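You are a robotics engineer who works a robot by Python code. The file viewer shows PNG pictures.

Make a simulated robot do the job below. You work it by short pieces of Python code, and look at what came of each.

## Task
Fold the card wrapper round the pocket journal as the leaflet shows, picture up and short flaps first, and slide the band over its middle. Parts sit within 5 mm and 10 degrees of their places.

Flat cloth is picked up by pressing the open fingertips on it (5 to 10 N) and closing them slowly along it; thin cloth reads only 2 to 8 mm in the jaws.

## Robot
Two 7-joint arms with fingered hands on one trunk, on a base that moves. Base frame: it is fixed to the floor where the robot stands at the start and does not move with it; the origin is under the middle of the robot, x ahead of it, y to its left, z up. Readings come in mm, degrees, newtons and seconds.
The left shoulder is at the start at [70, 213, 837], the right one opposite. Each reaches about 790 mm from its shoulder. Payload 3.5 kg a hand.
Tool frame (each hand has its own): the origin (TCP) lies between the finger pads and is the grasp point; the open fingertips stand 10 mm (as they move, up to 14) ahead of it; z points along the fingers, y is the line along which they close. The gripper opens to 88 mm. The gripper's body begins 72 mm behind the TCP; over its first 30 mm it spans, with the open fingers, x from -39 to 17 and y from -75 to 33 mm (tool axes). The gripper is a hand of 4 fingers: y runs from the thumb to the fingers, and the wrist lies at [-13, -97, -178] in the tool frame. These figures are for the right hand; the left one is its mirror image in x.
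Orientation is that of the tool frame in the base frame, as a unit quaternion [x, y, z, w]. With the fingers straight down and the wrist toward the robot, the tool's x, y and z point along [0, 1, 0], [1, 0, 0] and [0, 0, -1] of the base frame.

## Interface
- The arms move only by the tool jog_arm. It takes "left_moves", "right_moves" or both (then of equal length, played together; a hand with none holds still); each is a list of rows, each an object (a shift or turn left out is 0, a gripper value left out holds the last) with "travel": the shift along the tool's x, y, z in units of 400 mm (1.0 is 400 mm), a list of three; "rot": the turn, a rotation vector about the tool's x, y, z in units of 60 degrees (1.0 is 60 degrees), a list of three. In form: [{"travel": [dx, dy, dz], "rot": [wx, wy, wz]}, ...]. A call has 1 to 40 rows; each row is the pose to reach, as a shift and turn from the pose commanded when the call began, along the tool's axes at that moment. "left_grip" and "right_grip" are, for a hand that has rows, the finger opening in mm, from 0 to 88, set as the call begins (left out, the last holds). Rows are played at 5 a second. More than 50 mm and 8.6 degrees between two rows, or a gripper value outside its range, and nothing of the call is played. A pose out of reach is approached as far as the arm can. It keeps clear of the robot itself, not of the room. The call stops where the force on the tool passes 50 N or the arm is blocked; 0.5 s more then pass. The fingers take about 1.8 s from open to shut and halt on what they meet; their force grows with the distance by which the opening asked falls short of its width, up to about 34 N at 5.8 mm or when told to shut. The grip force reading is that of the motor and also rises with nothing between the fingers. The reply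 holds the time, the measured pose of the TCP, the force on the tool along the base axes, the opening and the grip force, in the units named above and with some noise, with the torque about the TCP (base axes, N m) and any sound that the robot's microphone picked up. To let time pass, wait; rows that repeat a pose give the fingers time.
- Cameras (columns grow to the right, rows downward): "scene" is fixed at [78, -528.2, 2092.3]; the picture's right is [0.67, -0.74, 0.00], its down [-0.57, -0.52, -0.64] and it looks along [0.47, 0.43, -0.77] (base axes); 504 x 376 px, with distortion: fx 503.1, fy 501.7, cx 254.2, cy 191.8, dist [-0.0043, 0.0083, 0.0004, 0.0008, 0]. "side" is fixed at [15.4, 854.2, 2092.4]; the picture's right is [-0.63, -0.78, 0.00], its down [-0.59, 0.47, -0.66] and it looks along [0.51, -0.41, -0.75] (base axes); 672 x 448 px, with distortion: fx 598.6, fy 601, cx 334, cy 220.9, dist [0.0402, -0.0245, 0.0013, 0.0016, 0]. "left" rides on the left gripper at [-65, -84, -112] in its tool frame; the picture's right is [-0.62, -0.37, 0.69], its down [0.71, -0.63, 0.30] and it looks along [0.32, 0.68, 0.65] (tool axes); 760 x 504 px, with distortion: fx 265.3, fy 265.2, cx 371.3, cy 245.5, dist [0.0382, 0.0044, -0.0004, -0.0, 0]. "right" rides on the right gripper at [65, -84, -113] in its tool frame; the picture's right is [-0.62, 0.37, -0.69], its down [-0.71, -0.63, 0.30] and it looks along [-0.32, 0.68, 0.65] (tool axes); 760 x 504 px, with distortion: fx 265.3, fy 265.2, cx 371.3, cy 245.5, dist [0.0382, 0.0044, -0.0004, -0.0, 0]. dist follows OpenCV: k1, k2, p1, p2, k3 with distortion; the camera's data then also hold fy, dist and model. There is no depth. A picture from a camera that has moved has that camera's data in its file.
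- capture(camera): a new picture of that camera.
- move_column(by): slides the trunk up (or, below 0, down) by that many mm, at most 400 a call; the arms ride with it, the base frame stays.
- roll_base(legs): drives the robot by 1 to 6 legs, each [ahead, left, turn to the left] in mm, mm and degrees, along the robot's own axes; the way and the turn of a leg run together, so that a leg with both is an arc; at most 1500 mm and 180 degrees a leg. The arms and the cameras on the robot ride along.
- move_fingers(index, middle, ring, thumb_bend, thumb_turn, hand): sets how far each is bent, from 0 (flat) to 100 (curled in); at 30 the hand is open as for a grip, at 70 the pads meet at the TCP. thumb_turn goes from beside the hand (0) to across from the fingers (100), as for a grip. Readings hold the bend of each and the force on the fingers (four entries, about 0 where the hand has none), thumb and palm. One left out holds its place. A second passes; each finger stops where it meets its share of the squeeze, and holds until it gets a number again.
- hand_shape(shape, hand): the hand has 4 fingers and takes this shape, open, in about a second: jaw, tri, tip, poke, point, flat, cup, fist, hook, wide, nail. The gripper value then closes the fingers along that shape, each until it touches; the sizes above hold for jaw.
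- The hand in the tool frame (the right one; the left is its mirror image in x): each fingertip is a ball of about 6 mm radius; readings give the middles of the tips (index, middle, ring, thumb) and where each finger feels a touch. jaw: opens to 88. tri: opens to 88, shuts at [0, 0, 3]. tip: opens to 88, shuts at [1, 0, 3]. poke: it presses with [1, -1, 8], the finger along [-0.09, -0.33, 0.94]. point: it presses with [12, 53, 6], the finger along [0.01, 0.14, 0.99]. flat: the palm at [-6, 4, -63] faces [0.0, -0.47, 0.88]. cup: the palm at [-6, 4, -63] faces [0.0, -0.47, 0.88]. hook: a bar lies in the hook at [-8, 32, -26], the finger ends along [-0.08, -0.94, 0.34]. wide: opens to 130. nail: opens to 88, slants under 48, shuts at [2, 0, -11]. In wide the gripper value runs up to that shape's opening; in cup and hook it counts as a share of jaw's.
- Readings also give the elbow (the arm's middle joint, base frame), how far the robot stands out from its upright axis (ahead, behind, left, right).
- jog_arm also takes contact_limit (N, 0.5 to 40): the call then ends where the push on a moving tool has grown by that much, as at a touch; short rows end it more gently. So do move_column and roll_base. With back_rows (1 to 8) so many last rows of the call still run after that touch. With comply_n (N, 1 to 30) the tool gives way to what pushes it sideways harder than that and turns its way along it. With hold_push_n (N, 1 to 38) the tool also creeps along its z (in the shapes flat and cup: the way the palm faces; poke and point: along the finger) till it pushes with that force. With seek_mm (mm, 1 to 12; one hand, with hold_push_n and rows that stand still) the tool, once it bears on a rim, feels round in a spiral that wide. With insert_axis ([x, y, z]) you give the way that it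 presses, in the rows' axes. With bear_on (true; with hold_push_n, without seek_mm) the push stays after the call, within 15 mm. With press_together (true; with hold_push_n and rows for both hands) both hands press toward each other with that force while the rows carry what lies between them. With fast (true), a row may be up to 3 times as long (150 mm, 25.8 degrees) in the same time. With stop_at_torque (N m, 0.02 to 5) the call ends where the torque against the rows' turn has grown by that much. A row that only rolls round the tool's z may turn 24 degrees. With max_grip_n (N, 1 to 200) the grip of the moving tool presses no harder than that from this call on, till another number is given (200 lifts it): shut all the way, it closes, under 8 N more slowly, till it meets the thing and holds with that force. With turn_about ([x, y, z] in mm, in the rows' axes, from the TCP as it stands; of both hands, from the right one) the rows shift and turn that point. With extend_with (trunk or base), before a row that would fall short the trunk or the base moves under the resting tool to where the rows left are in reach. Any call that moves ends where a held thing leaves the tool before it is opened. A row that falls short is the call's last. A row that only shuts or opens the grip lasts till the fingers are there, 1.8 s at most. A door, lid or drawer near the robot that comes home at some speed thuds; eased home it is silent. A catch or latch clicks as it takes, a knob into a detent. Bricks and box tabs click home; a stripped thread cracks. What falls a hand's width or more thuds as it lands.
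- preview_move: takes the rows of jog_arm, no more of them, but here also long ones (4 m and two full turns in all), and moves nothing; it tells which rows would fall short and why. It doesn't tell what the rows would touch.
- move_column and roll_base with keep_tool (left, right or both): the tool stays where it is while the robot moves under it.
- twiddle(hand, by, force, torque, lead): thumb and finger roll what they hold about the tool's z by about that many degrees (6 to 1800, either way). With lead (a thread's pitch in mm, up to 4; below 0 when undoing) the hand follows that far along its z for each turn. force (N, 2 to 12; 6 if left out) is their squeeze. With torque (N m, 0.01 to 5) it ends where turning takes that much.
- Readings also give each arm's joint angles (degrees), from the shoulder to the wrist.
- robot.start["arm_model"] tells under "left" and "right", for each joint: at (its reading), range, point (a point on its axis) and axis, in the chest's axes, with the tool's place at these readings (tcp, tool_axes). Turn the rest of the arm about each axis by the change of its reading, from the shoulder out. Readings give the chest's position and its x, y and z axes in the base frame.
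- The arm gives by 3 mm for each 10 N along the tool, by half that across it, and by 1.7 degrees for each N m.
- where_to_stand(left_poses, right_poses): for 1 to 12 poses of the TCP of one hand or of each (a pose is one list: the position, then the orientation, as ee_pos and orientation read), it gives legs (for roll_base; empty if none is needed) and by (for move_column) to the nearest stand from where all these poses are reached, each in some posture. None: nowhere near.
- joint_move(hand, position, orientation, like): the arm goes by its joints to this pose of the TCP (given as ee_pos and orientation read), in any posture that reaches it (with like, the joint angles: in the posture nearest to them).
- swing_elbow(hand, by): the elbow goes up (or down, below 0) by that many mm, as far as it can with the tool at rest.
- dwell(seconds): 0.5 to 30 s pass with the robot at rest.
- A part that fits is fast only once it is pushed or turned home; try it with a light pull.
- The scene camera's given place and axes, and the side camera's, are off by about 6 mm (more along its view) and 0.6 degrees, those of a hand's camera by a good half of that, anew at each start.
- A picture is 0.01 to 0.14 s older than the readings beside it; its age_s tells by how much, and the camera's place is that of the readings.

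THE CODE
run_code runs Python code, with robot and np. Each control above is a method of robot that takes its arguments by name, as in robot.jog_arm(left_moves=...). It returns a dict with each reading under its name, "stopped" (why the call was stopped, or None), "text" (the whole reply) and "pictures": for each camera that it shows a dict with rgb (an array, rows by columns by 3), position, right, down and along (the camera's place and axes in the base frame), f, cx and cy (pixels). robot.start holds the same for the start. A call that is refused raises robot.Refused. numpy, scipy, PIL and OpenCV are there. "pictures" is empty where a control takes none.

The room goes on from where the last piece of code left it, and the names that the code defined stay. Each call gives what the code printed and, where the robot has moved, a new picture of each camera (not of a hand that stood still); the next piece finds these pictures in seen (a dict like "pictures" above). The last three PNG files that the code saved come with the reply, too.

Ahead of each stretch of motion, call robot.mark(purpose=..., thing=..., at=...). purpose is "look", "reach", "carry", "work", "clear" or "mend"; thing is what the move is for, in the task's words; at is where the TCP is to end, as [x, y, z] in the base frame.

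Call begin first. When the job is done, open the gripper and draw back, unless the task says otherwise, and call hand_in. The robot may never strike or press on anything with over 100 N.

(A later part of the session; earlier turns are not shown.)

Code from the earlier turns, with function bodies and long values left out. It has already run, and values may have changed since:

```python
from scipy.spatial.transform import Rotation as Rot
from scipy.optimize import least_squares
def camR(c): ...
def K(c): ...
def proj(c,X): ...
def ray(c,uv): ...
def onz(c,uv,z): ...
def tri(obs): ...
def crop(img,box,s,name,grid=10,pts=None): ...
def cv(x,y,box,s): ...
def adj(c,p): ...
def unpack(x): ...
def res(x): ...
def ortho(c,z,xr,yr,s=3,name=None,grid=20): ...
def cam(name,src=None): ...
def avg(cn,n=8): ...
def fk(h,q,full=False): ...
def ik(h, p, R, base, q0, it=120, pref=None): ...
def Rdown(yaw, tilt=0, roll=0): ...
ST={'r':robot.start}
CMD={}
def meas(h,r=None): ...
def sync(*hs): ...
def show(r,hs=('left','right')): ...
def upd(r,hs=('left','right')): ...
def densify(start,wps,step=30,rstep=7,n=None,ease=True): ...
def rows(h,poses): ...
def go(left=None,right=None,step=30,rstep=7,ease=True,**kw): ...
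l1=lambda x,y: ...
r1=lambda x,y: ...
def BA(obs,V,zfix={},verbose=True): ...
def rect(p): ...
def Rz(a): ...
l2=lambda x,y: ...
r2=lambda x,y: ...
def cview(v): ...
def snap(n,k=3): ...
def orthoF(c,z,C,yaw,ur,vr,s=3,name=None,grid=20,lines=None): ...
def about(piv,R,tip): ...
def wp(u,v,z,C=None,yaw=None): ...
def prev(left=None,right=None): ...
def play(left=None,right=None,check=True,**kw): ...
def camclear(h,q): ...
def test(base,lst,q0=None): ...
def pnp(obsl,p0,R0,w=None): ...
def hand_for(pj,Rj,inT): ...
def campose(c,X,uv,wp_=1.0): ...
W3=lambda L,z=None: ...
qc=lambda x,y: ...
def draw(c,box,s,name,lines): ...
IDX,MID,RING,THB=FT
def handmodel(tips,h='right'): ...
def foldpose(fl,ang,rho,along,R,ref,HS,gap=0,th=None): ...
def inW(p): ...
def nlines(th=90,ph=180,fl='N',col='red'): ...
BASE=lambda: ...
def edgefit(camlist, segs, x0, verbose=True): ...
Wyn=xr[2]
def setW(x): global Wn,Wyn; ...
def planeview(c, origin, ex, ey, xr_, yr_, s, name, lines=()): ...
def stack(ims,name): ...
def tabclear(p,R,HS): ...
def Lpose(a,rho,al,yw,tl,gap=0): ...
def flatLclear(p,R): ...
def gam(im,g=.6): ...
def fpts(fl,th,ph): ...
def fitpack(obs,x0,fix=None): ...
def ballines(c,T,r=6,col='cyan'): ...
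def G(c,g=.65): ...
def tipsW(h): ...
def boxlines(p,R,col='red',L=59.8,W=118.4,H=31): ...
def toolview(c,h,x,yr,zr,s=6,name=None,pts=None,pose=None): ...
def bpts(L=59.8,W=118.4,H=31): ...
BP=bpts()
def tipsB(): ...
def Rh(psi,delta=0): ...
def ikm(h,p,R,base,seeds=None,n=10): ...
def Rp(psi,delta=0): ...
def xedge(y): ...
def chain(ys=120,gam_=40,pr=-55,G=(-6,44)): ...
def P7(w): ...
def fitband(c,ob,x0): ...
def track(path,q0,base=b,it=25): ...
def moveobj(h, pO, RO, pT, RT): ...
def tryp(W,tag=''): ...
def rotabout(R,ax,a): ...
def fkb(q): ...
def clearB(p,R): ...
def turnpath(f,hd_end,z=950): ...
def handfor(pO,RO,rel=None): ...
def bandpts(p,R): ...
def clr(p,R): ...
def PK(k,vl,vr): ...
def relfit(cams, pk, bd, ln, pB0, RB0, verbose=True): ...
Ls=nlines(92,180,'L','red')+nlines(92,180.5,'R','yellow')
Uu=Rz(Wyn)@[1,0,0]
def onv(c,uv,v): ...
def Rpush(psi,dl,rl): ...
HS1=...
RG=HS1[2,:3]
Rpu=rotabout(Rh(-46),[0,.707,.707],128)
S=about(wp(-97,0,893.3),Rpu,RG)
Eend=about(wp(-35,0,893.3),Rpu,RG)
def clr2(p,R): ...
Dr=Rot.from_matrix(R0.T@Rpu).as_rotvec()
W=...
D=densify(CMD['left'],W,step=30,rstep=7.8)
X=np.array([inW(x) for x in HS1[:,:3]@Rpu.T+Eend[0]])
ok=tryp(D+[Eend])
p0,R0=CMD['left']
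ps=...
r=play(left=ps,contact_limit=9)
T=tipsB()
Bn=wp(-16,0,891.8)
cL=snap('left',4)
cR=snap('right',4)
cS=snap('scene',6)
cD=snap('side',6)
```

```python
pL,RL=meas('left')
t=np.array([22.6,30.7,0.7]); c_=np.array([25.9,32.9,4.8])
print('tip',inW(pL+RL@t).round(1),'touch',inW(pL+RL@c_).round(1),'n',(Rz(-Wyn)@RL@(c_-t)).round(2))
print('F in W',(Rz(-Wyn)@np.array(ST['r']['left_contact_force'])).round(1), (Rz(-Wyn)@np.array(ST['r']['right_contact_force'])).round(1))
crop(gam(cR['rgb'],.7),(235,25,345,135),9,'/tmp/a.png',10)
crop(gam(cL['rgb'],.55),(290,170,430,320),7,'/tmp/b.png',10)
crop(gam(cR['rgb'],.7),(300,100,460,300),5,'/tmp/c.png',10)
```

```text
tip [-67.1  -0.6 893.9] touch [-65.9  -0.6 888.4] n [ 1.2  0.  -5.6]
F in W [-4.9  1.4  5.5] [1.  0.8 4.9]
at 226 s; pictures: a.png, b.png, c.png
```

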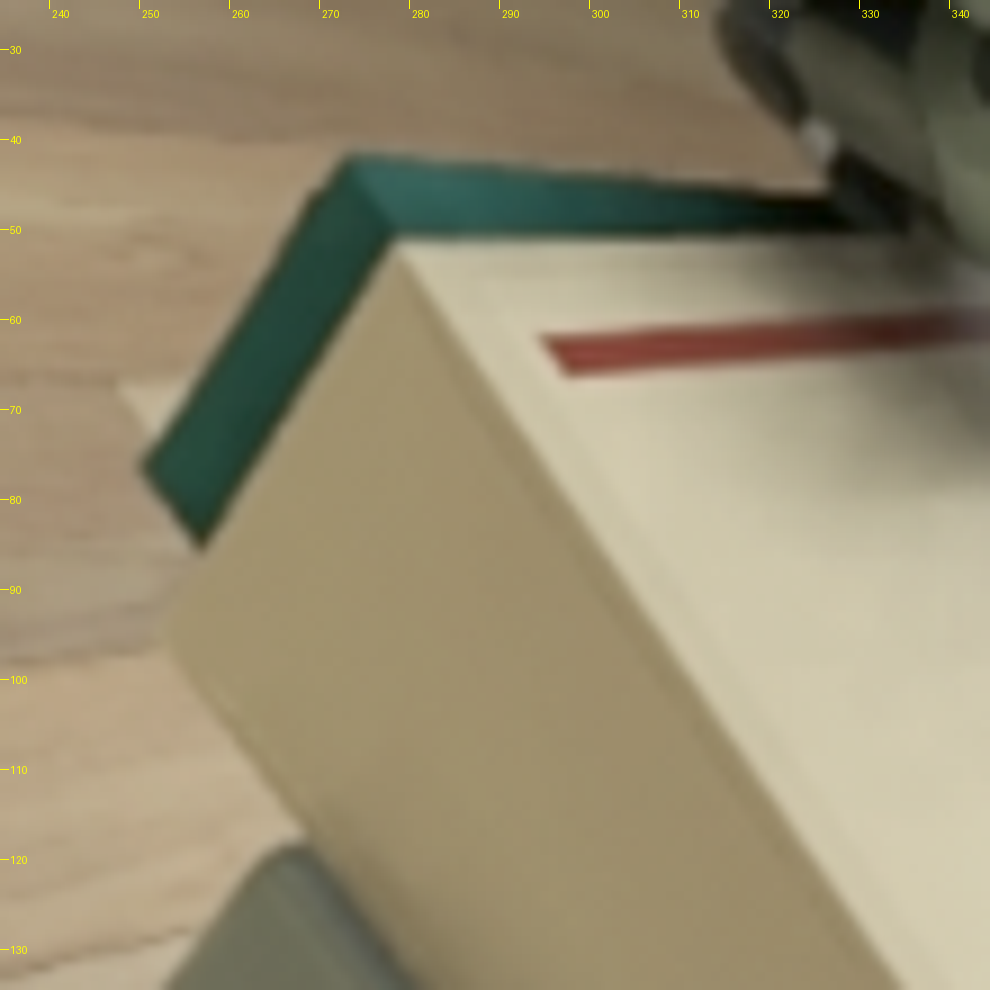

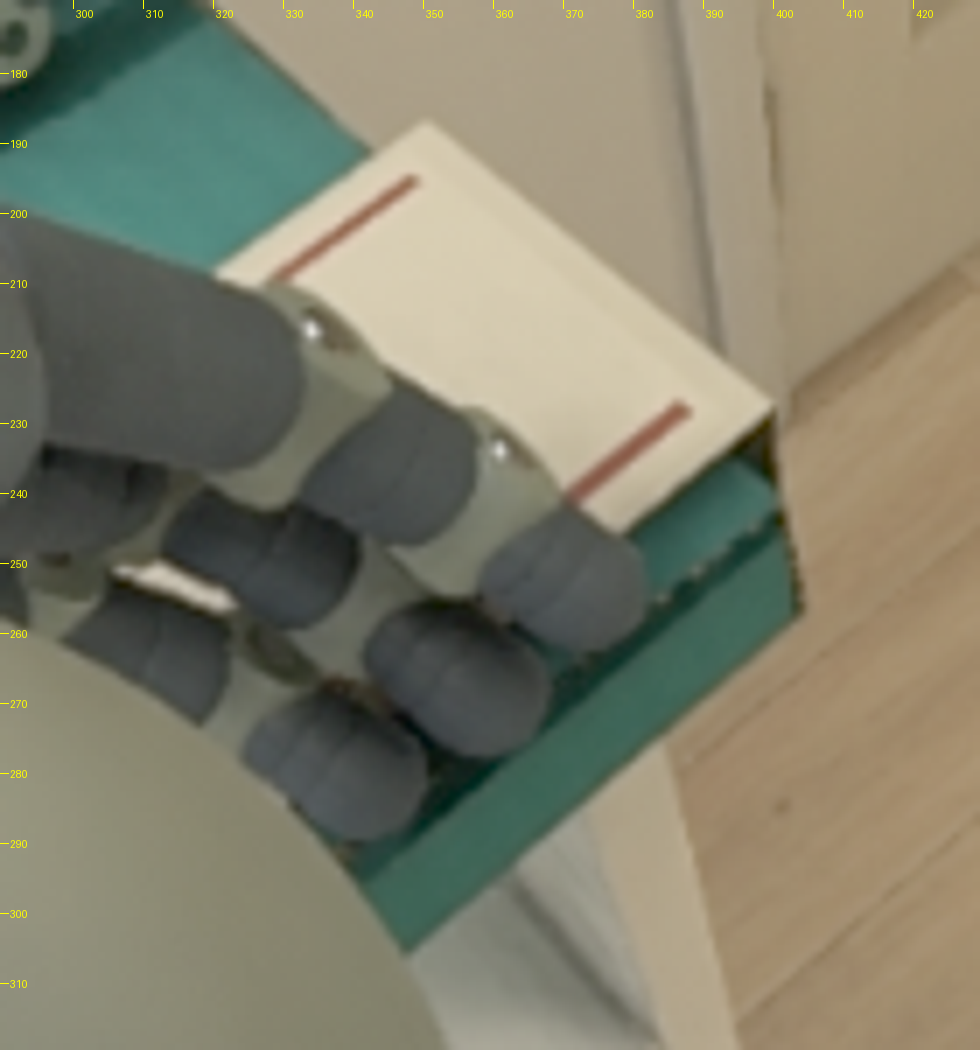

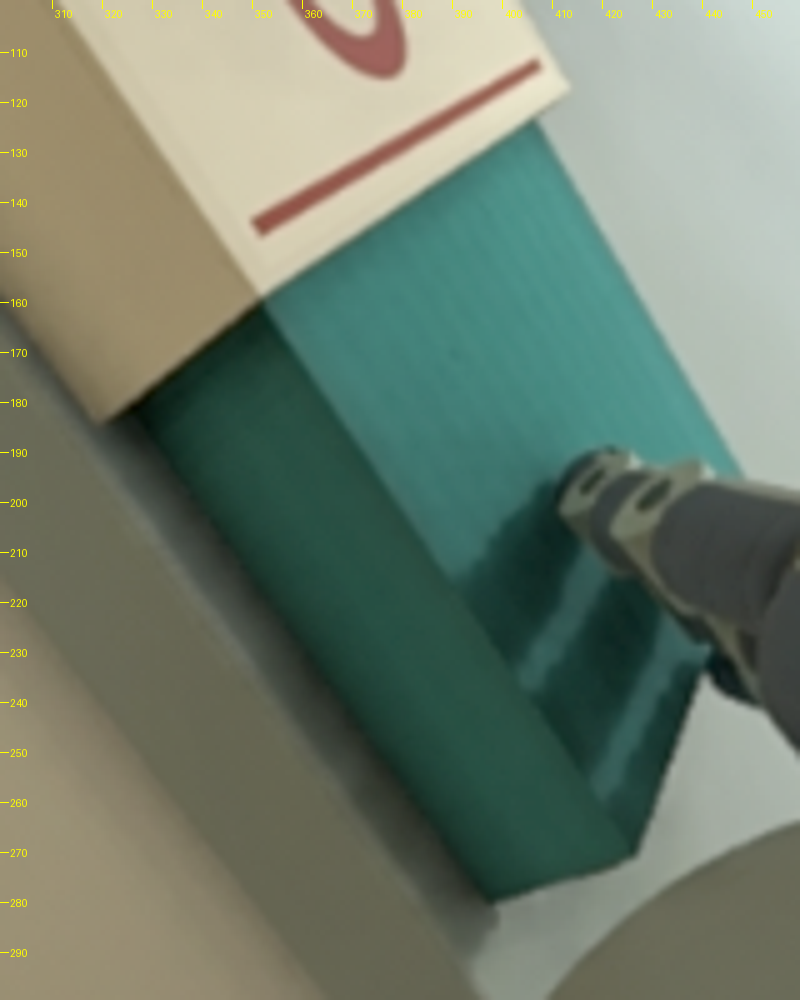

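```python
bA=(235,25,345,135); bB=(290,170,430,320); bC=(300,100,460,300); bO=(170,0,480,300)
obB=[(cR,'nrt',cv(397,243,bA,9)),(cR,'nrb',cv(158,612,bA,9)),(cR,'frt',cv(263,297,bC,5)),(cR,'frb',cv(103,424,bC,5)),(cR,'flt',cv(571,90,bC,5)),
     (cL,'frt',cv(427,120,bB,7)),(cL,'nrt',cv(774,404,bB,7))]
obP=[(cR,'nrt',cv(348,155,bA,9)),(cR,'nrb',cv(140,467,bA,9)),(cR,'frt',cv(637,854,bC,5)),(cR,'frb',cv(494,904,bC,5))]
def fit6(ob,model,p0,R0,ws=6,wr=3):
    def f(x):
        p=p0+x[:3];R=Rot.from_rotvec(np.radians(x[3:])).as_matrix()@R0
        return np.r_[np.concatenate([proj(c,p+R@model[k])[0]-uv for c,k,uv in ob])/.6,x[:3]/ws,x[3:]/wr]
    s=least_squares(f,np.zeros(6),loss='soft_l1');x=s.x
    p=p0+x[:3];R=Rot.from_rotvec(np.radians(x[3:])).as_matrix()@R0
    print('res',(s.fun[:-6]*.6).round(1).tolist()); print('p',inW(p).round(1),'ypr',Rot.from_matrix(Rz(-Wyn)@R).as_euler('ZYX',degrees=True).round(2))
    return p,R
pB,RB=fit6(obB,BP,wp(-33,0,891.8),Rz(Wyn))
for k in BP: print(k,inW(pB+RB@BP[k]).round(1))
PM={k:PK(k,55,-55)-[0,0,860.8] for k in('nrt','nrb','frt','frb','nlt','nlb','flt','flb')}
pP,RP=fit6(obP,PM,wp(8,2,860.8),Rz(Wyn))
for k in PM: print(k,inW(pP+RP@PM[k]).round(1))
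for c,k,uv in obP:
    print(k,[inW(onz(c,uv,z)).round(1).tolist() for z in ((886,887,888) if k[2]=='t' else (860.8,862,863))])
for c,k,uv in obB:
    print(k,[inW(onz(c,uv,z)).round(1).tolist() for z in ((891.8,893) if k[2]=='t' else (860.8,862))])
```

```text
res [0.3, 0.1, 0.3, 1.7, -1.3, -1.0, -1.5, -0.9, -0.2, -0.3, 0.1, -0.5, -0.6, -0.9]
p [-31.3   3.3 891.5] ypr [-0.8  0.5  0.2]
nlt [-60.4  62.9 891.9]
nrt [-62.  -55.5 891.5]
flt [ -0.6  62.1 891.4]
frt [ -2.2 -56.3 891. ]
nlb [-60.7  63.  860.9]
nrb [-62.3 -55.4 860.5]
flb [ -0.9  62.2 860.4]
frb [ -2.5 -56.2 860. ]
res [-0.0, -0.4, 0.0, 0.5, 0.4, 0.2, -0.7, -0.3]
p [  7.8   3.8 861.2] ypr [-0.2  1.1 -1. ]
nrt [-69.1 -50.5 888.9]
nrb [-69.6 -51.7 863.7]
frt [ 85.2 -51.1 885.9]
frb [ 84.7 -52.3 860.7]
nlt [-68.8  59.5 884.6]
nlb [-69.2  59.9 861.7]
flt [ 85.6  58.8 881.7]
flb [ 85.2  59.2 858.7]
Traceback (most recent call last):
  File "code129", line 20, in <module>
    print(k,[inW(onz(c,uv,z)).round(1).tolist() for z in ((886,887,888) if k[2]=='t' else (860.8,862,863))])
             ~~~^^^^^^^^^^^^^
  File "code38", line 18, in inW
    def inW(p): return Rz(-Wyn)@(np.array(p)-np.r_[Wn[:2],0])
                       ~~~~~~~~^^~~~~~~~~~~~~~~~~~~~~~~~~~~~~
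ValueError: matmul: Input operand 1 has a mismatch in its core dimension 0, with gufunc signature (n?,k),(k,m?)->(n?,m?) (size 1 is different from 3)
at 226 s; pictures: none, as the robot has not moved
```

```python
print('MID',MID)
sync('right')
pR,RR=CMD['right']
print(Rot.from_matrix(Rdown(102).T@RR).as_rotvec(degrees=True).round(2))
IDX=np.array([8.6,80.5,-17.5])
for yaw in (102,106,110):
    Rt=Rdown(yaw)
    w=[(pR+[0,0,10],RR),about(wp(92,4,901),Rt,IDX),about(wp(96,8,889),Rt,IDX),about(wp(96,8,874),Rt,IDX)]
    W_=densify(CMD['right'],w,20,7)
    print(yaw,len(W_),robot.preview_move(right_moves=rows('right',W_))['text'][:400])
    p,R=w[-1]
    print([inW(p+R@np.array(t)).round(1).tolist() for t in ST['r']['right_fingertips']], inW(p+R@[65,-84,-113]).round())
pLc,RLc=CMD['left']
W_=densify(CMD['left'],[(pLc+[0,0,2.5],RLc),(pLc+[0,0,2.5]+50*Uu,RLc),(pLc+[0,0,60]+30*Uu,RLc)],20,7)
tryp(W_)
crop(gam(cR['rgb'],.7),(0,0,760,504),1.5,'/tmp/a.png',40)
crop(cD['rgb'],(0,0,672,448),1.6,'/tmp/b.png',40)
crop(cS['rgb'],(0,0,504,376),2,'/tmp/c.png',40)
```

```text
MID [ -8.6  89.9 -15.8]
[-2.4 -0.6  0.6]
102 7 every row is in reach
right fingertips at the last pose, as now bent (base frame): [[811.0, -310.0, 871.0], [827.0, -295.0, 868.0], [846.0, -299.0, 871.0], [848.0, -448.0, 858.0]]
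[[96.1, 7.4, 875.1], [112.9, 20.0, 873.8], [132.1, 13.1, 876.6], [118.2, -135.0, 861.7]] [  58. -162.  970.]
106 7 every row is in reach
right fingertips at the last pose, as now bent (base frame): [[811.0, -310.0, 871.0], [826.0, -294.0, 868.0], [846.0, -297.0, 871.0], [858.0, -445.0, 858.0]]
[[96.1, 7.4, 875.1], [112.0, 21.1, 873.8], [131.6, 15.6, 876.6], [128.1, -133.2, 861.7]] [  70. -164.  970.]
110 7 every row is in reach
right fingertips at the last pose, as now bent (base frame): [[811.0, -310.0, 871.0], [825.0, -293.0, 868.0], [845.0, -294.0, 871.0], [867.0, -442.0, 858.0]]
[[96.1, 7.4, 875.1], [111.1, 22.2, 873.8], [131.0, 18.1, 876.6], [137.8, -130.6, 861.7]] [  82. -165.  970.]
 every row is in reach
at 226 s; pictures: scene, side, a.png, b.png, c.png
```

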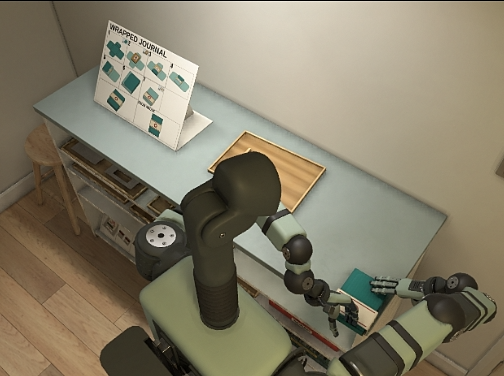

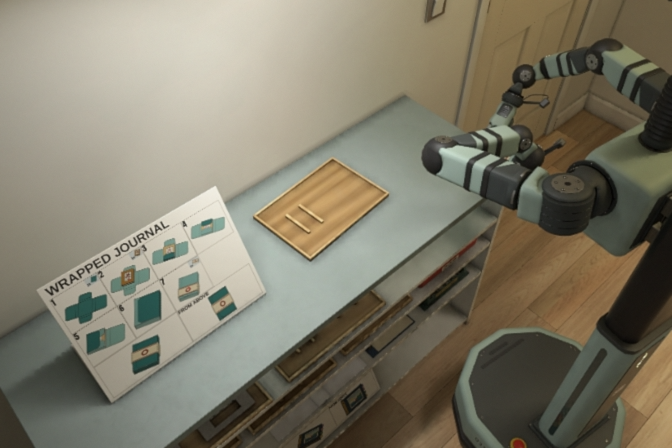

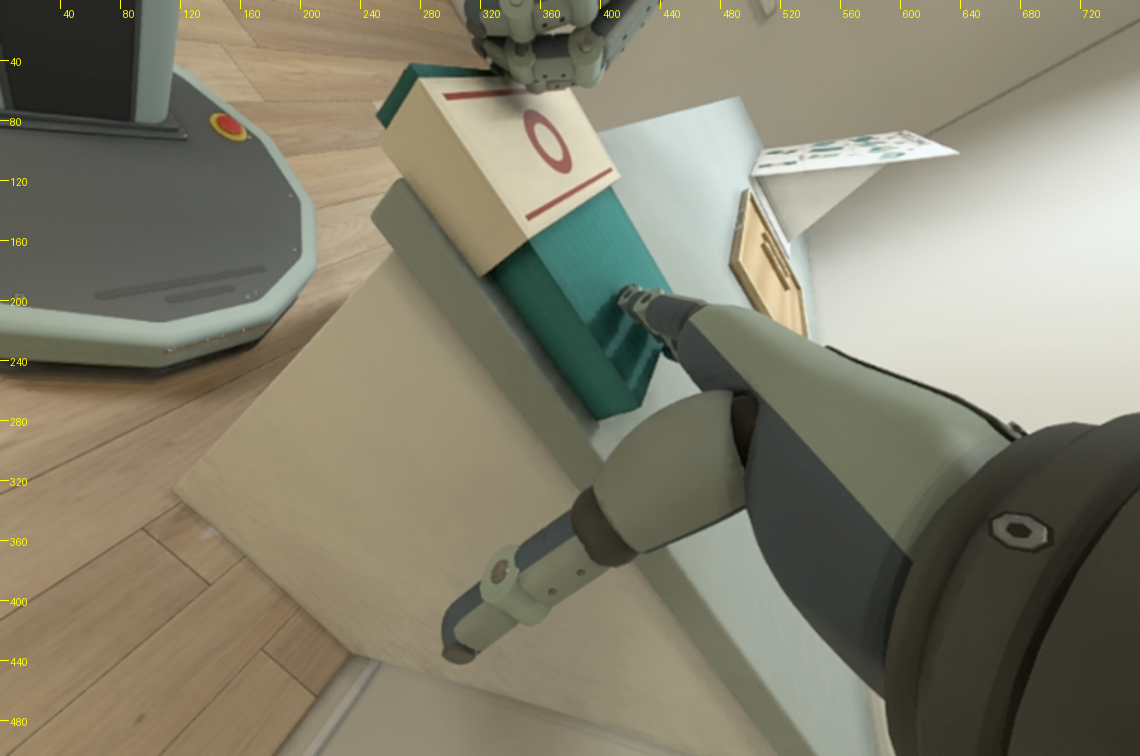

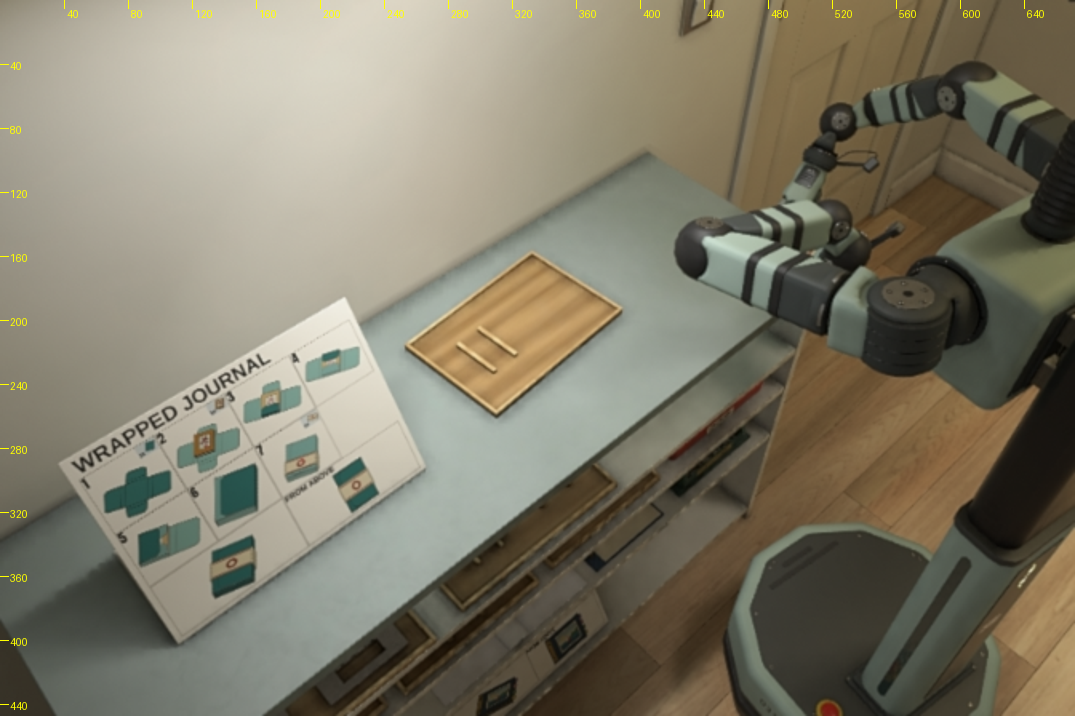

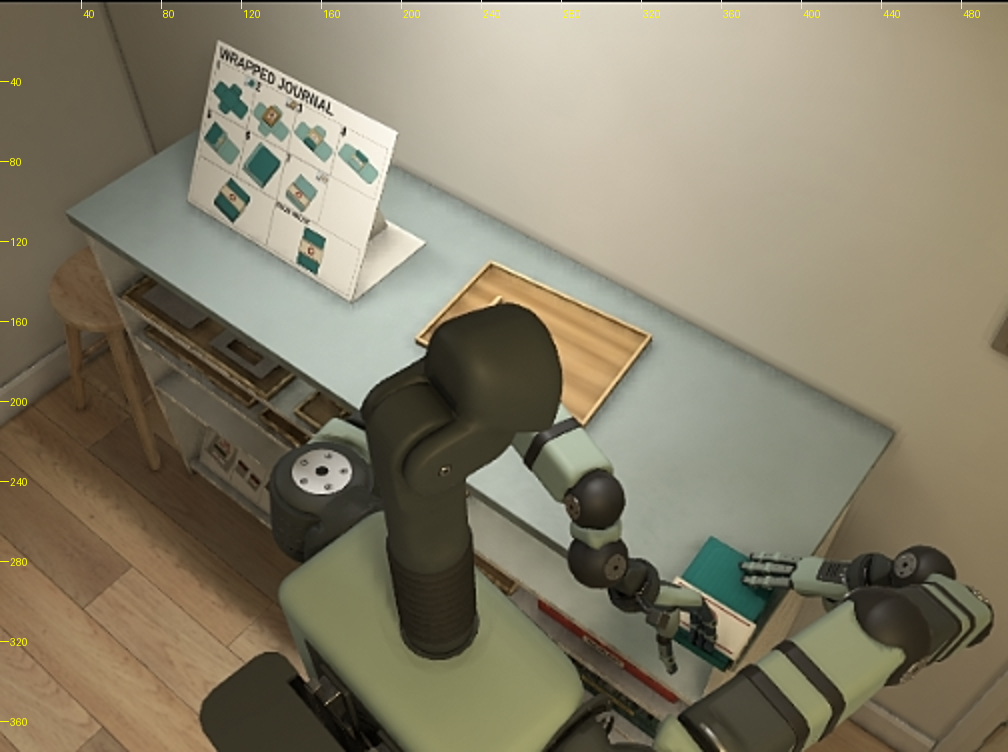

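```python
import re,json
def truecmd(h,n=14,amp=45,seed=0):
    rng=np.random.default_rng(seed); T=np.array(ST['r'][h+'_fingertips']); p0,R0=meas(h); obs=[]
    for i in range(n):
        d=rng.uniform(-amp,amp,3); d[2]=abs(d[2]); dl=R0.T@d
        t=robot.preview_move(**{h+'_moves':[dict(travel=(dl/400).tolist(),rot=[0,0,0])]})['text']
        m=re.search(r'\(base frame\): (\[\[.*\]\])',t)
        if m and t.startswith('every'): obs.append((dl,np.array(json.loads(m.group(1)))))
    def f(x):
        R=Rot.from_rotvec(np.radians(x[3:])).as_matrix()@R0
        return np.concatenate([(p0+x[:3]+(T+dl)@R.T-X).ravel() for dl,X in obs])
    s=least_squares(f,np.zeros(6)); print(h,len(obs),'cmd-meas',s.x.round(2),'rms',np.sqrt(np.mean(s.fun**2)).round(2))
    return p0+s.x[:3],Rot.from_rotvec(np.radians(s.x[3:])).as_matrix()@R0
CMD['right']=truecmd('right'); CMD['left']=truecmd('left')
print(Rot.from_matrix(Rdown(102).T@CMD['right'][1]).as_rotvec(degrees=True).round(2), Rot.from_matrix(Rpu.T@CMD['left'][1]).as_rotvec(degrees=True).round(2))
print('RG',RG,'cmd ring',inW(CMD['left'][0]+CMD['left'][1]@RG).round(1),'cmd MID',inW(CMD['right'][0]+CMD['right'][1]@MID).round(1))
```

```text
right 14 cmd-meas [-1.2 -1.  -3.5 -0.8  0.3  0.3] rms 0.48
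left 14 cmd-meas [ 2.   0.3 -2.4  0.2  0.2  0.2] rms 0.43
[-1.7 -0.1  0.3] [ 0.   0.2 -0.3]
RG [23.  32.3  0. ] cmd ring [-63.4  -0.1 891.5] cmd MID [ 62.4  -5.  885. ]
at 226 s; pictures: scene, side
```

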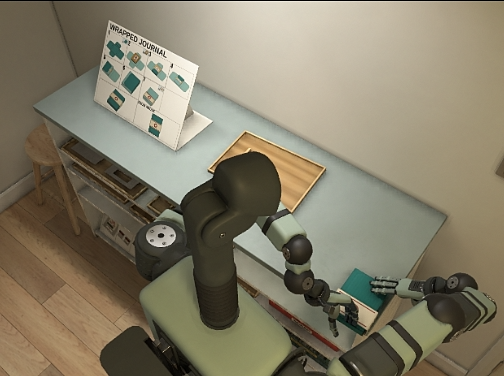

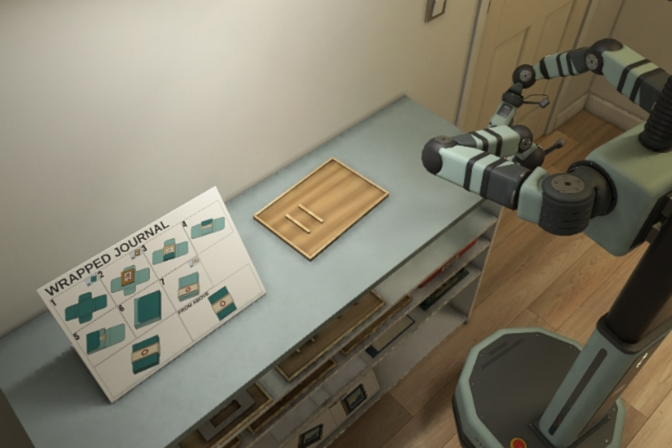

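```python
Rt=Rdown(106); pR,RR=CMD['right']
wR=[(pR+[0,0,14],RR),about(wp(88,2,901),Rt,IDX),about(wp(96,7,892),Rt,IDX),about(wp(95.5,8,874),Rt,IDX)]
WR=densify(CMD['right'],wR,14,6)
pl=about(wp(-67.5,1.5,895.4),Rpu,RG)
WL=densify(CMD['left'],[pl],n=3,ease=False); WL+= [WL[-1]]*(len(WR)-3)
print(len(WR),[inW(p+R@IDX).round().tolist() for p,R in WR])
robot.mark(purpose='reach',thing='far end of the wrapped journal, to stop it sliding',at=wR[-1][0].round().tolist())
r=play(left=WL,right=WR)
print(tipsW('left'),tipsW('right'),r['left_touch'],r['right_touch'])
cL=snap('left',4); cR=snap('right',4); cS=snap('scene',6)
crop(gam(cR['rgb'],.7),(220,0,520,300),3.3,'/tmp/a.png',20)
crop(gam(cL['rgb'],.6),(180,110,430,320),4,'/tmp/b.png',20)
crop(cS['rgb'],(300,240,420,350),8,'/tmp/c.png',10)
```

```text
9 [[46.0, -16.0, 891.0], [46.0, -16.0, 900.0], [51.0, -14.0, 901.0], [64.0, -9.0, 902.0], [80.0, -2.0, 901.0], [91.0, 4.0, 900.0], [96.0, 7.0, 888.0], [96.0, 8.0, 878.0], [96.0, 8.0, 874.0]]
t 228.4 stopped None base [275.7, -219.3, -4.7] chest [281.1, -222.4, 1213.5]
  left [618.4, -345.0, 915.8] F [0.4, -0.7, 0.1] M [0.03, 0.01, -0.01] w 49.2 g 0.1 ff [0.1, 0.0, 0.0, 0.0, 0.1, 0.0] q [ 80.  18.  80. 123.  51.  45.   6.]
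  right [845.0, -382.5, 856.0] F [-0.4, 0.6, 0.7] M [0.0, 0.03, -0.01] w 129.6 g 0.2 ff [0.6, 0.0, 0.0, 0.0, 0.0, 0.0] q [ 78.   6.  26.  18. -33. -76. -87.]
  > right_touch: [[14.1, 79.7, -18.2], -, -, -]
Traceback (most recent call last):
  File "code132", line 10, in <module>
    print(tipsW('left'),tipsW('right'),r['left_touch'],r['right_touch'])
                                       ~^^^^^^^^^^^^^^
KeyError: 'left_touch'
at 228 s; pictures: scene, right, side
```

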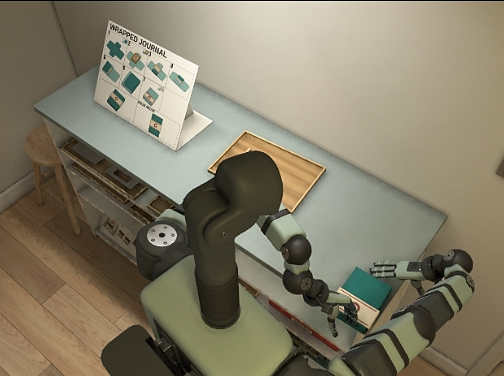

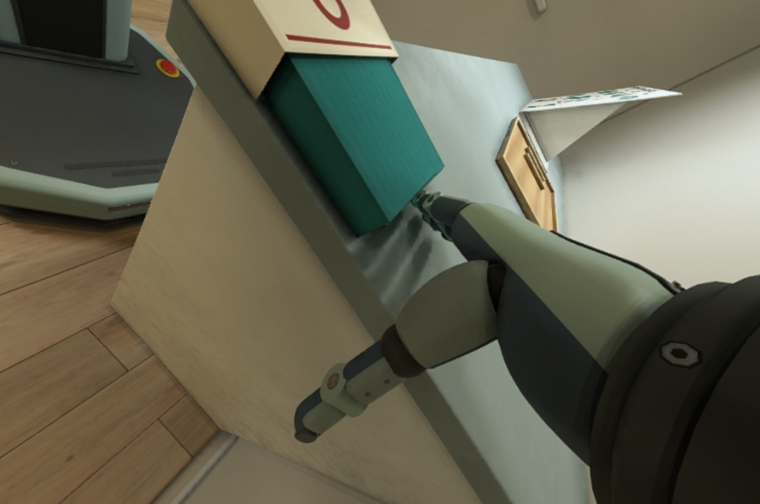

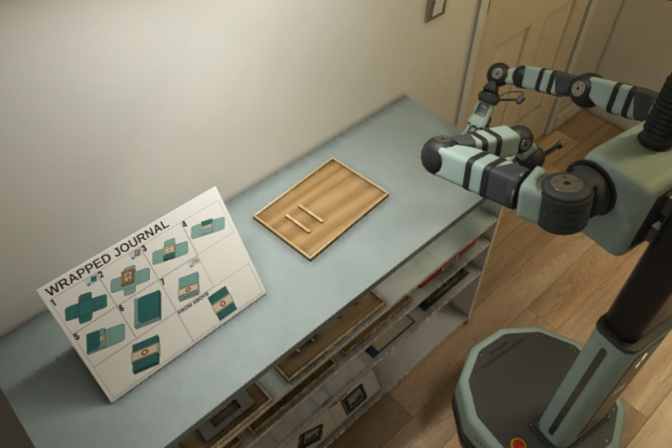

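```python
print(tipsW('left'),tipsW('right'))
p,R=meas('right'); print('touch',inW(p+R@[14.1,79.7,-18.2]).round(1))
cL=snap('left',4); cR=snap('right',4); cS=snap('scene',6)
crop(gam(cR['rgb'],.7),(220,0,480,260),3.8,'/tmp/a.png',20)
crop(gam(cL['rgb'],.6),(180,110,430,320),4,'/tmp/b.png',20)
crop(cS['rgb'],(300,240,420,350),8,'/tmp/c.png',10)
```

```text
[[-75.2, -24.8, 910.3], [-72.4, -12.5, 903.0], [-69.9, 0.6, 896.7], [-130.6, -1.9, 918.8]] [[97.9, 6.4, 874.0], [113.7, 18.0, 870.0], [132.4, 15.6, 875.5], [130.6, -132.6, 860.7]]
touch [ 92.4   6.3 874.2]
at 228 s; pictures: a.png, b.png, c.png
```

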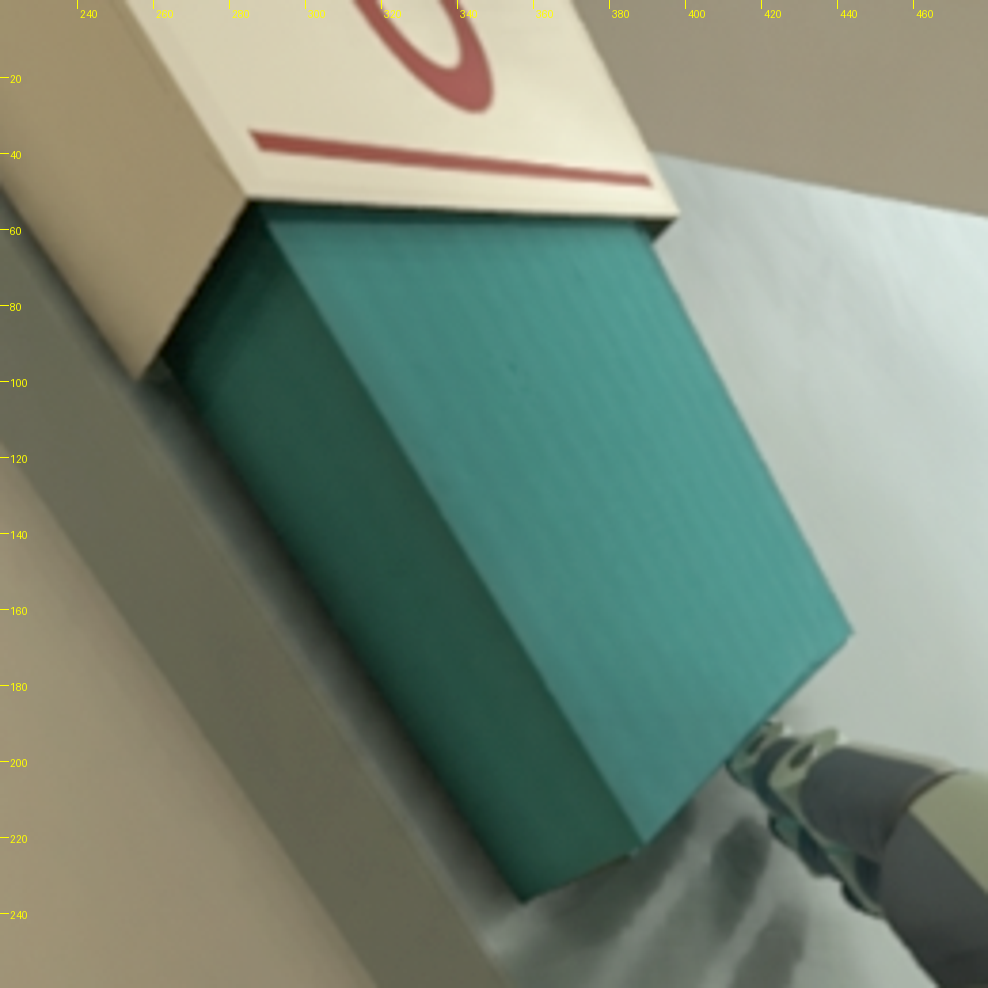

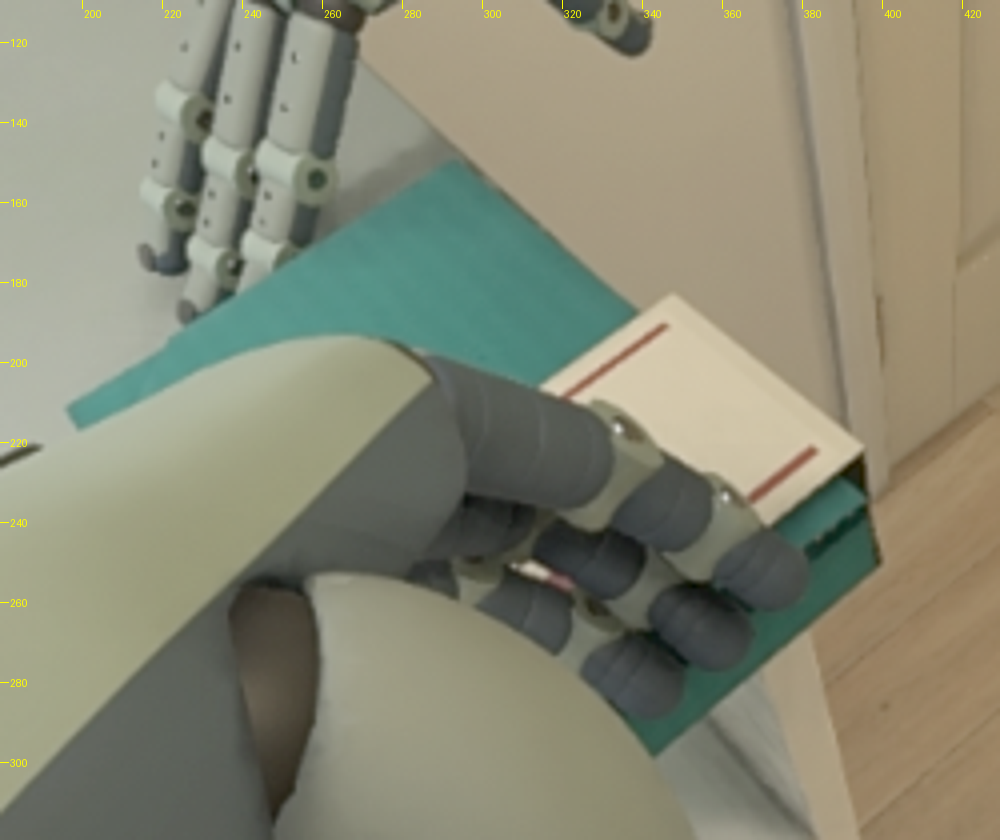

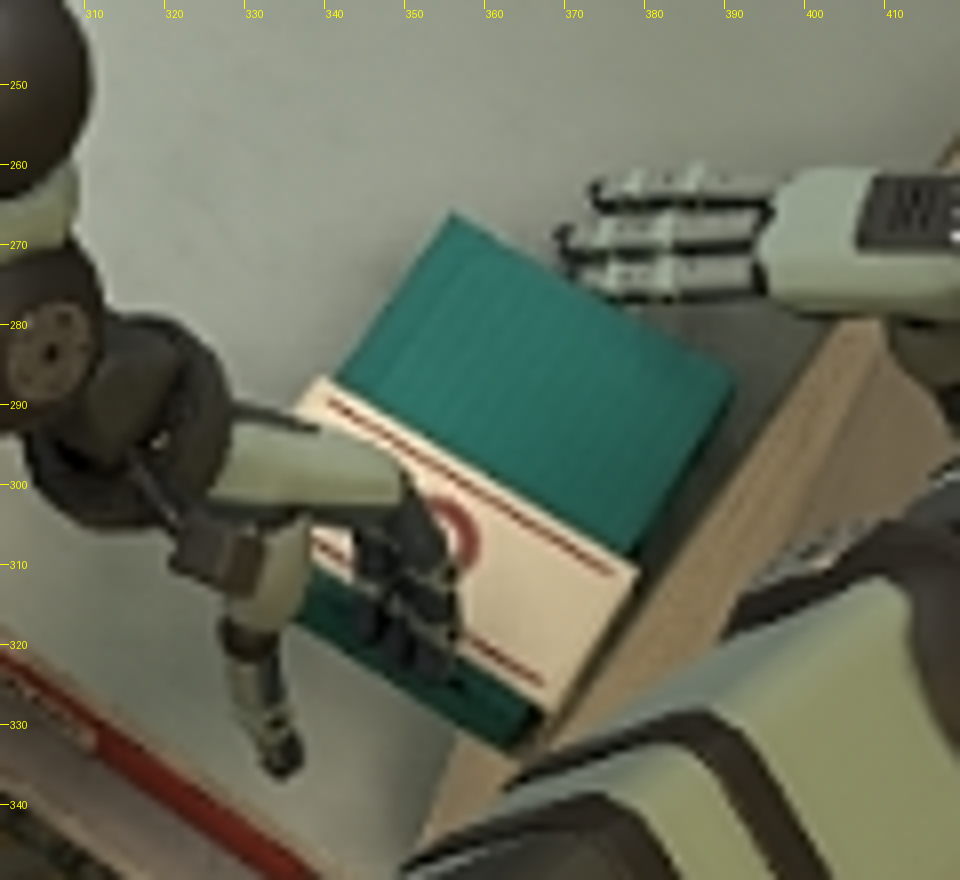

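```python
bA=(220,0,480,260); bB=(180,110,430,320)
obB=[(cR,'frt',cv(247,197,bA,3.8)),(cR,'frb',cv(139,380,bA,3.8)),(cR,'flt',cv(679,216,bA,3.8)),
     (cL,'frt',cv(672,292,bB,4)),(cL,'nrt',cv(864,447,bB,4))]
obP=[(cR,'frt',cv(641,848,bA,3.8)),(cR,'frb',cv(525,905,bA,3.8)),(cR,'flt',cv(855,631,bA,3.8)),(cL,'frt',cv(454,160,bB,4)),(cL,'flt',cv(66,407,bB,4)),(cL,'nrt',cv(865,498,bB,4)),(cL,'nrb',cv(881,564,bB,4))]
pB,RB=fit6(obB,BP,wp(-26,3,891.8),Rz(Wyn))
for k in ('nlt','nrt','flt','frt'): print(k,inW(pB+RB@BP[k]).round(1))
pP,RP=fit6(obP,PM,wp(13,3,861.5),Rz(Wyn))
for k in PM: print(k,inW(pP+RP@PM[k]).round(1))
draw(G(cR,.7),bA,3.8,'/tmp/a.png',boxlines(pB,RB)+[([pP+RP@PM[k] for k in ('nrt','frt','flt','nlt')],'yellow'),([pP+RP@PM[k] for k in ('nrb','frb','frt')],'yellow')])
draw(G(cL,.6),bB,4,'/tmp/b.png',boxlines(pB,RB)+[([pP+RP@PM[k] for k in ('nrt','frt','flt','nlt','nrt','nrb','nlb')],'yellow')])
```

```text
res [0.8, -0.2, -0.4, 0.4, 0.2, 0.0, 0.4, 0.7, 0.2, -0.1]
p [-25.7  -0.3 890.9] ypr [-0.2  0.4 -0.3]
nlt [-55.3  59.  890.8]
nrt [-55.8 -59.4 891.4]
flt [  4.5  58.8 890.4]
frt [  4.  -59.6 891. ]
res [1.4, 0.0, -0.6, 0.0, 0.5, 1.0, 0.6, 0.1, -0.4, 1.3, 0.8, -0.2, 0.0, 0.3]
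p [ 13.8   1.4 861.6] ypr [-0.5  1.5  0. ]
nrt [-63.2 -53.  888.7]
nrb [-63.9 -53.7 863.6]
frt [ 91.1 -54.2 884.7]
frb [ 90.5 -55.  859.5]
nlt [-62.4  57.  886.5]
nlb [-63.   57.9 863.6]
flt [ 92.   55.8 882.5]
flb [ 91.4  56.6 859.6]
at 228 s; pictures: a.png, b.png
```

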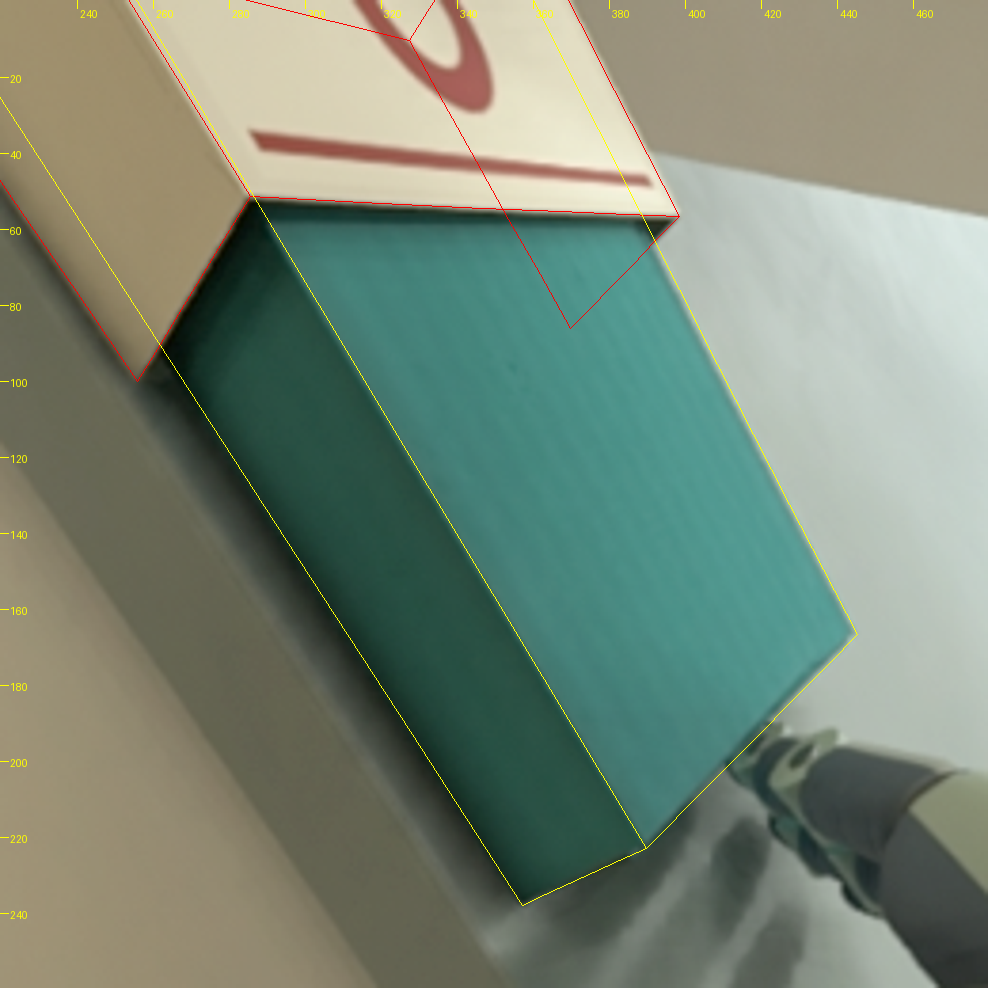

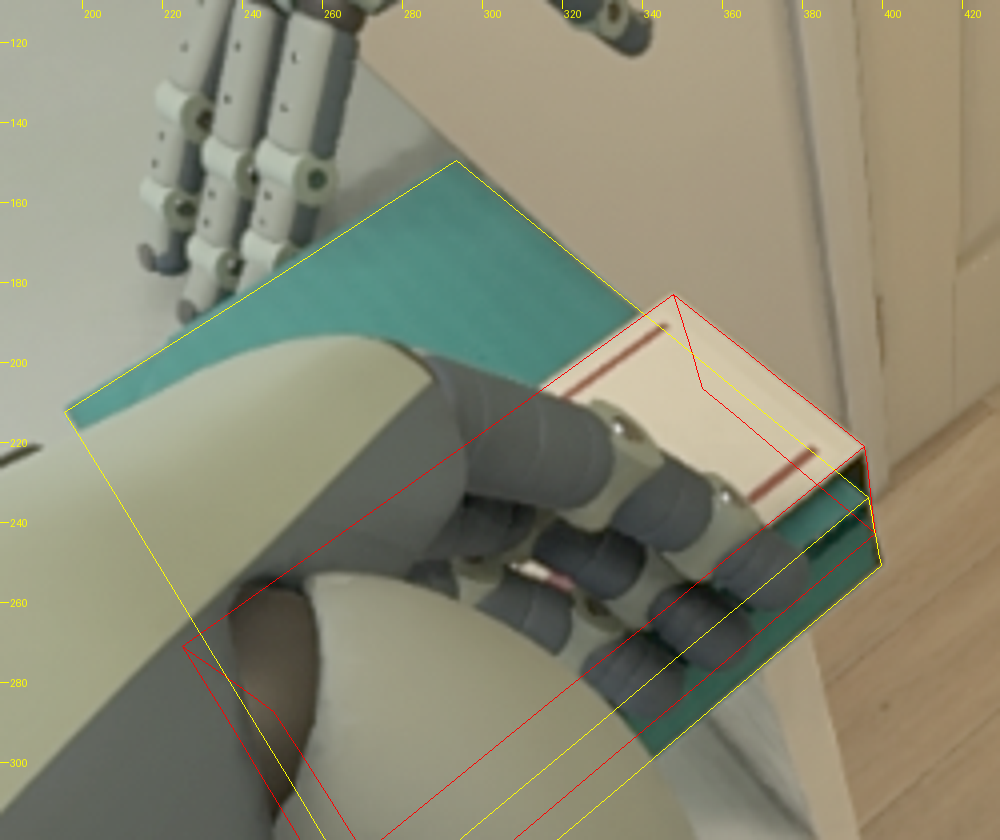

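```python
tipL=np.array(ST['r']['left_fingertips'][2]); print('tip tool',tipL,'cmd tip',inW(CMD['left'][0]+CMD['left'][1]@tipL).round(1),'cmd-meas',(CMD['left'][0]-meas('left')[0]).round(1))
p0,R0=CMD['left']
w=[(p0+8*Uu+[0,0,-1.2],R0),(p0+12*Uu+[0,0,-1.5],R0),(p0+30*Uu+[0,0,-1.5],R0)]
WL=densify(CMD['left'],w,5,7)
robot.mark(purpose='work',thing='band, slid to the middle of the wrapped journal',at=(p0+52*Uu+[0,0,-1.5]).round().tolist())
r=play(left=WL,contact_limit=10)
show(r,['right'])
print(tipsW('left'),tipsW('right'))
def touchW(h):
    p,R=meas(h); t=ST['r'].get(h+'_touch'); 
    if t is None: return None
    return [inW(p+R@np.array(json.loads(m))).round(1).tolist() for m in re.findall(r'\[[-\d., ]+\]',str(t)[1:-1])]
print(touchW('left'),touchW('right'))
cL=snap('left',4); cR=snap('right',4); cS=snap('scene',6)
crop(gam(cR['rgb'],.7),(220,0,480,260),3.8,'/tmp/a.png',20)
crop(gam(cL['rgb'],.6),(200,120,450,330),4,'/tmp/b.png',20)
crop(cS['rgb'],(300,240,420,350),8,'/tmp/c.png',10)
```

```text
tip tool [23.3 30.   0.6] cmd tip [-69.8   2.1 895.2] cmd-meas [ 0.   1.4 -1.4]
t 230.4 stopped None base [275.7, -219.3, -4.7] chest [280.9, -221.2, 1214.3]
  left [648.0, -340.4, 913.9] F [-2.2, -0.3, 2.2] M [0.02, -0.01, 0.03] w 49.3 g 0.1 ff [0.1, 0.1, 2.6, 0.2, 0.0, 0.0] q [ 81.  21.  79. 119.  46.  41.  -1.]
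  > left_touch: [-, -, [25.4, 34.0, 3.5], -]
  > right_touch: [[12.1, 82.3, -18.9], -, -, -]
t 230.4 stopped None base [275.7, -219.3, -4.7] chest [280.9, -221.2, 1214.3]
  right [844.8, -382.8, 856.5] F [0.6, 0.8, 0.2] M [0.03, 0.11, -0.08] w 130.5 g 0.4 ff [1.1, 0.1, 0.0, 0.0, 0.0, 0.0] q [ 78.   6.  26.  18. -33. -76. -87.]
  > left_touch: [-, -, [25.4, 34.0, 3.5], -]
  > right_touch: [[12.1, 82.3, -18.9], -, -, -]
[[-45.2, -23.2, 908.5], [-42.4, -10.9, 901.1], [-39.9, 2.2, 894.8], [-100.7, -0.3, 916.8]] [[98.6, 7.6, 875.3], [113.9, 17.7, 870.5], [132.5, 15.3, 876.0], [129.4, -133.8, 862.1]]
[[-36.8, 1.3, 890.5]] [[94.0, 9.0, 875.4]]
at 230 s; pictures: scene, left, side, a.png, b.png, c.png
```

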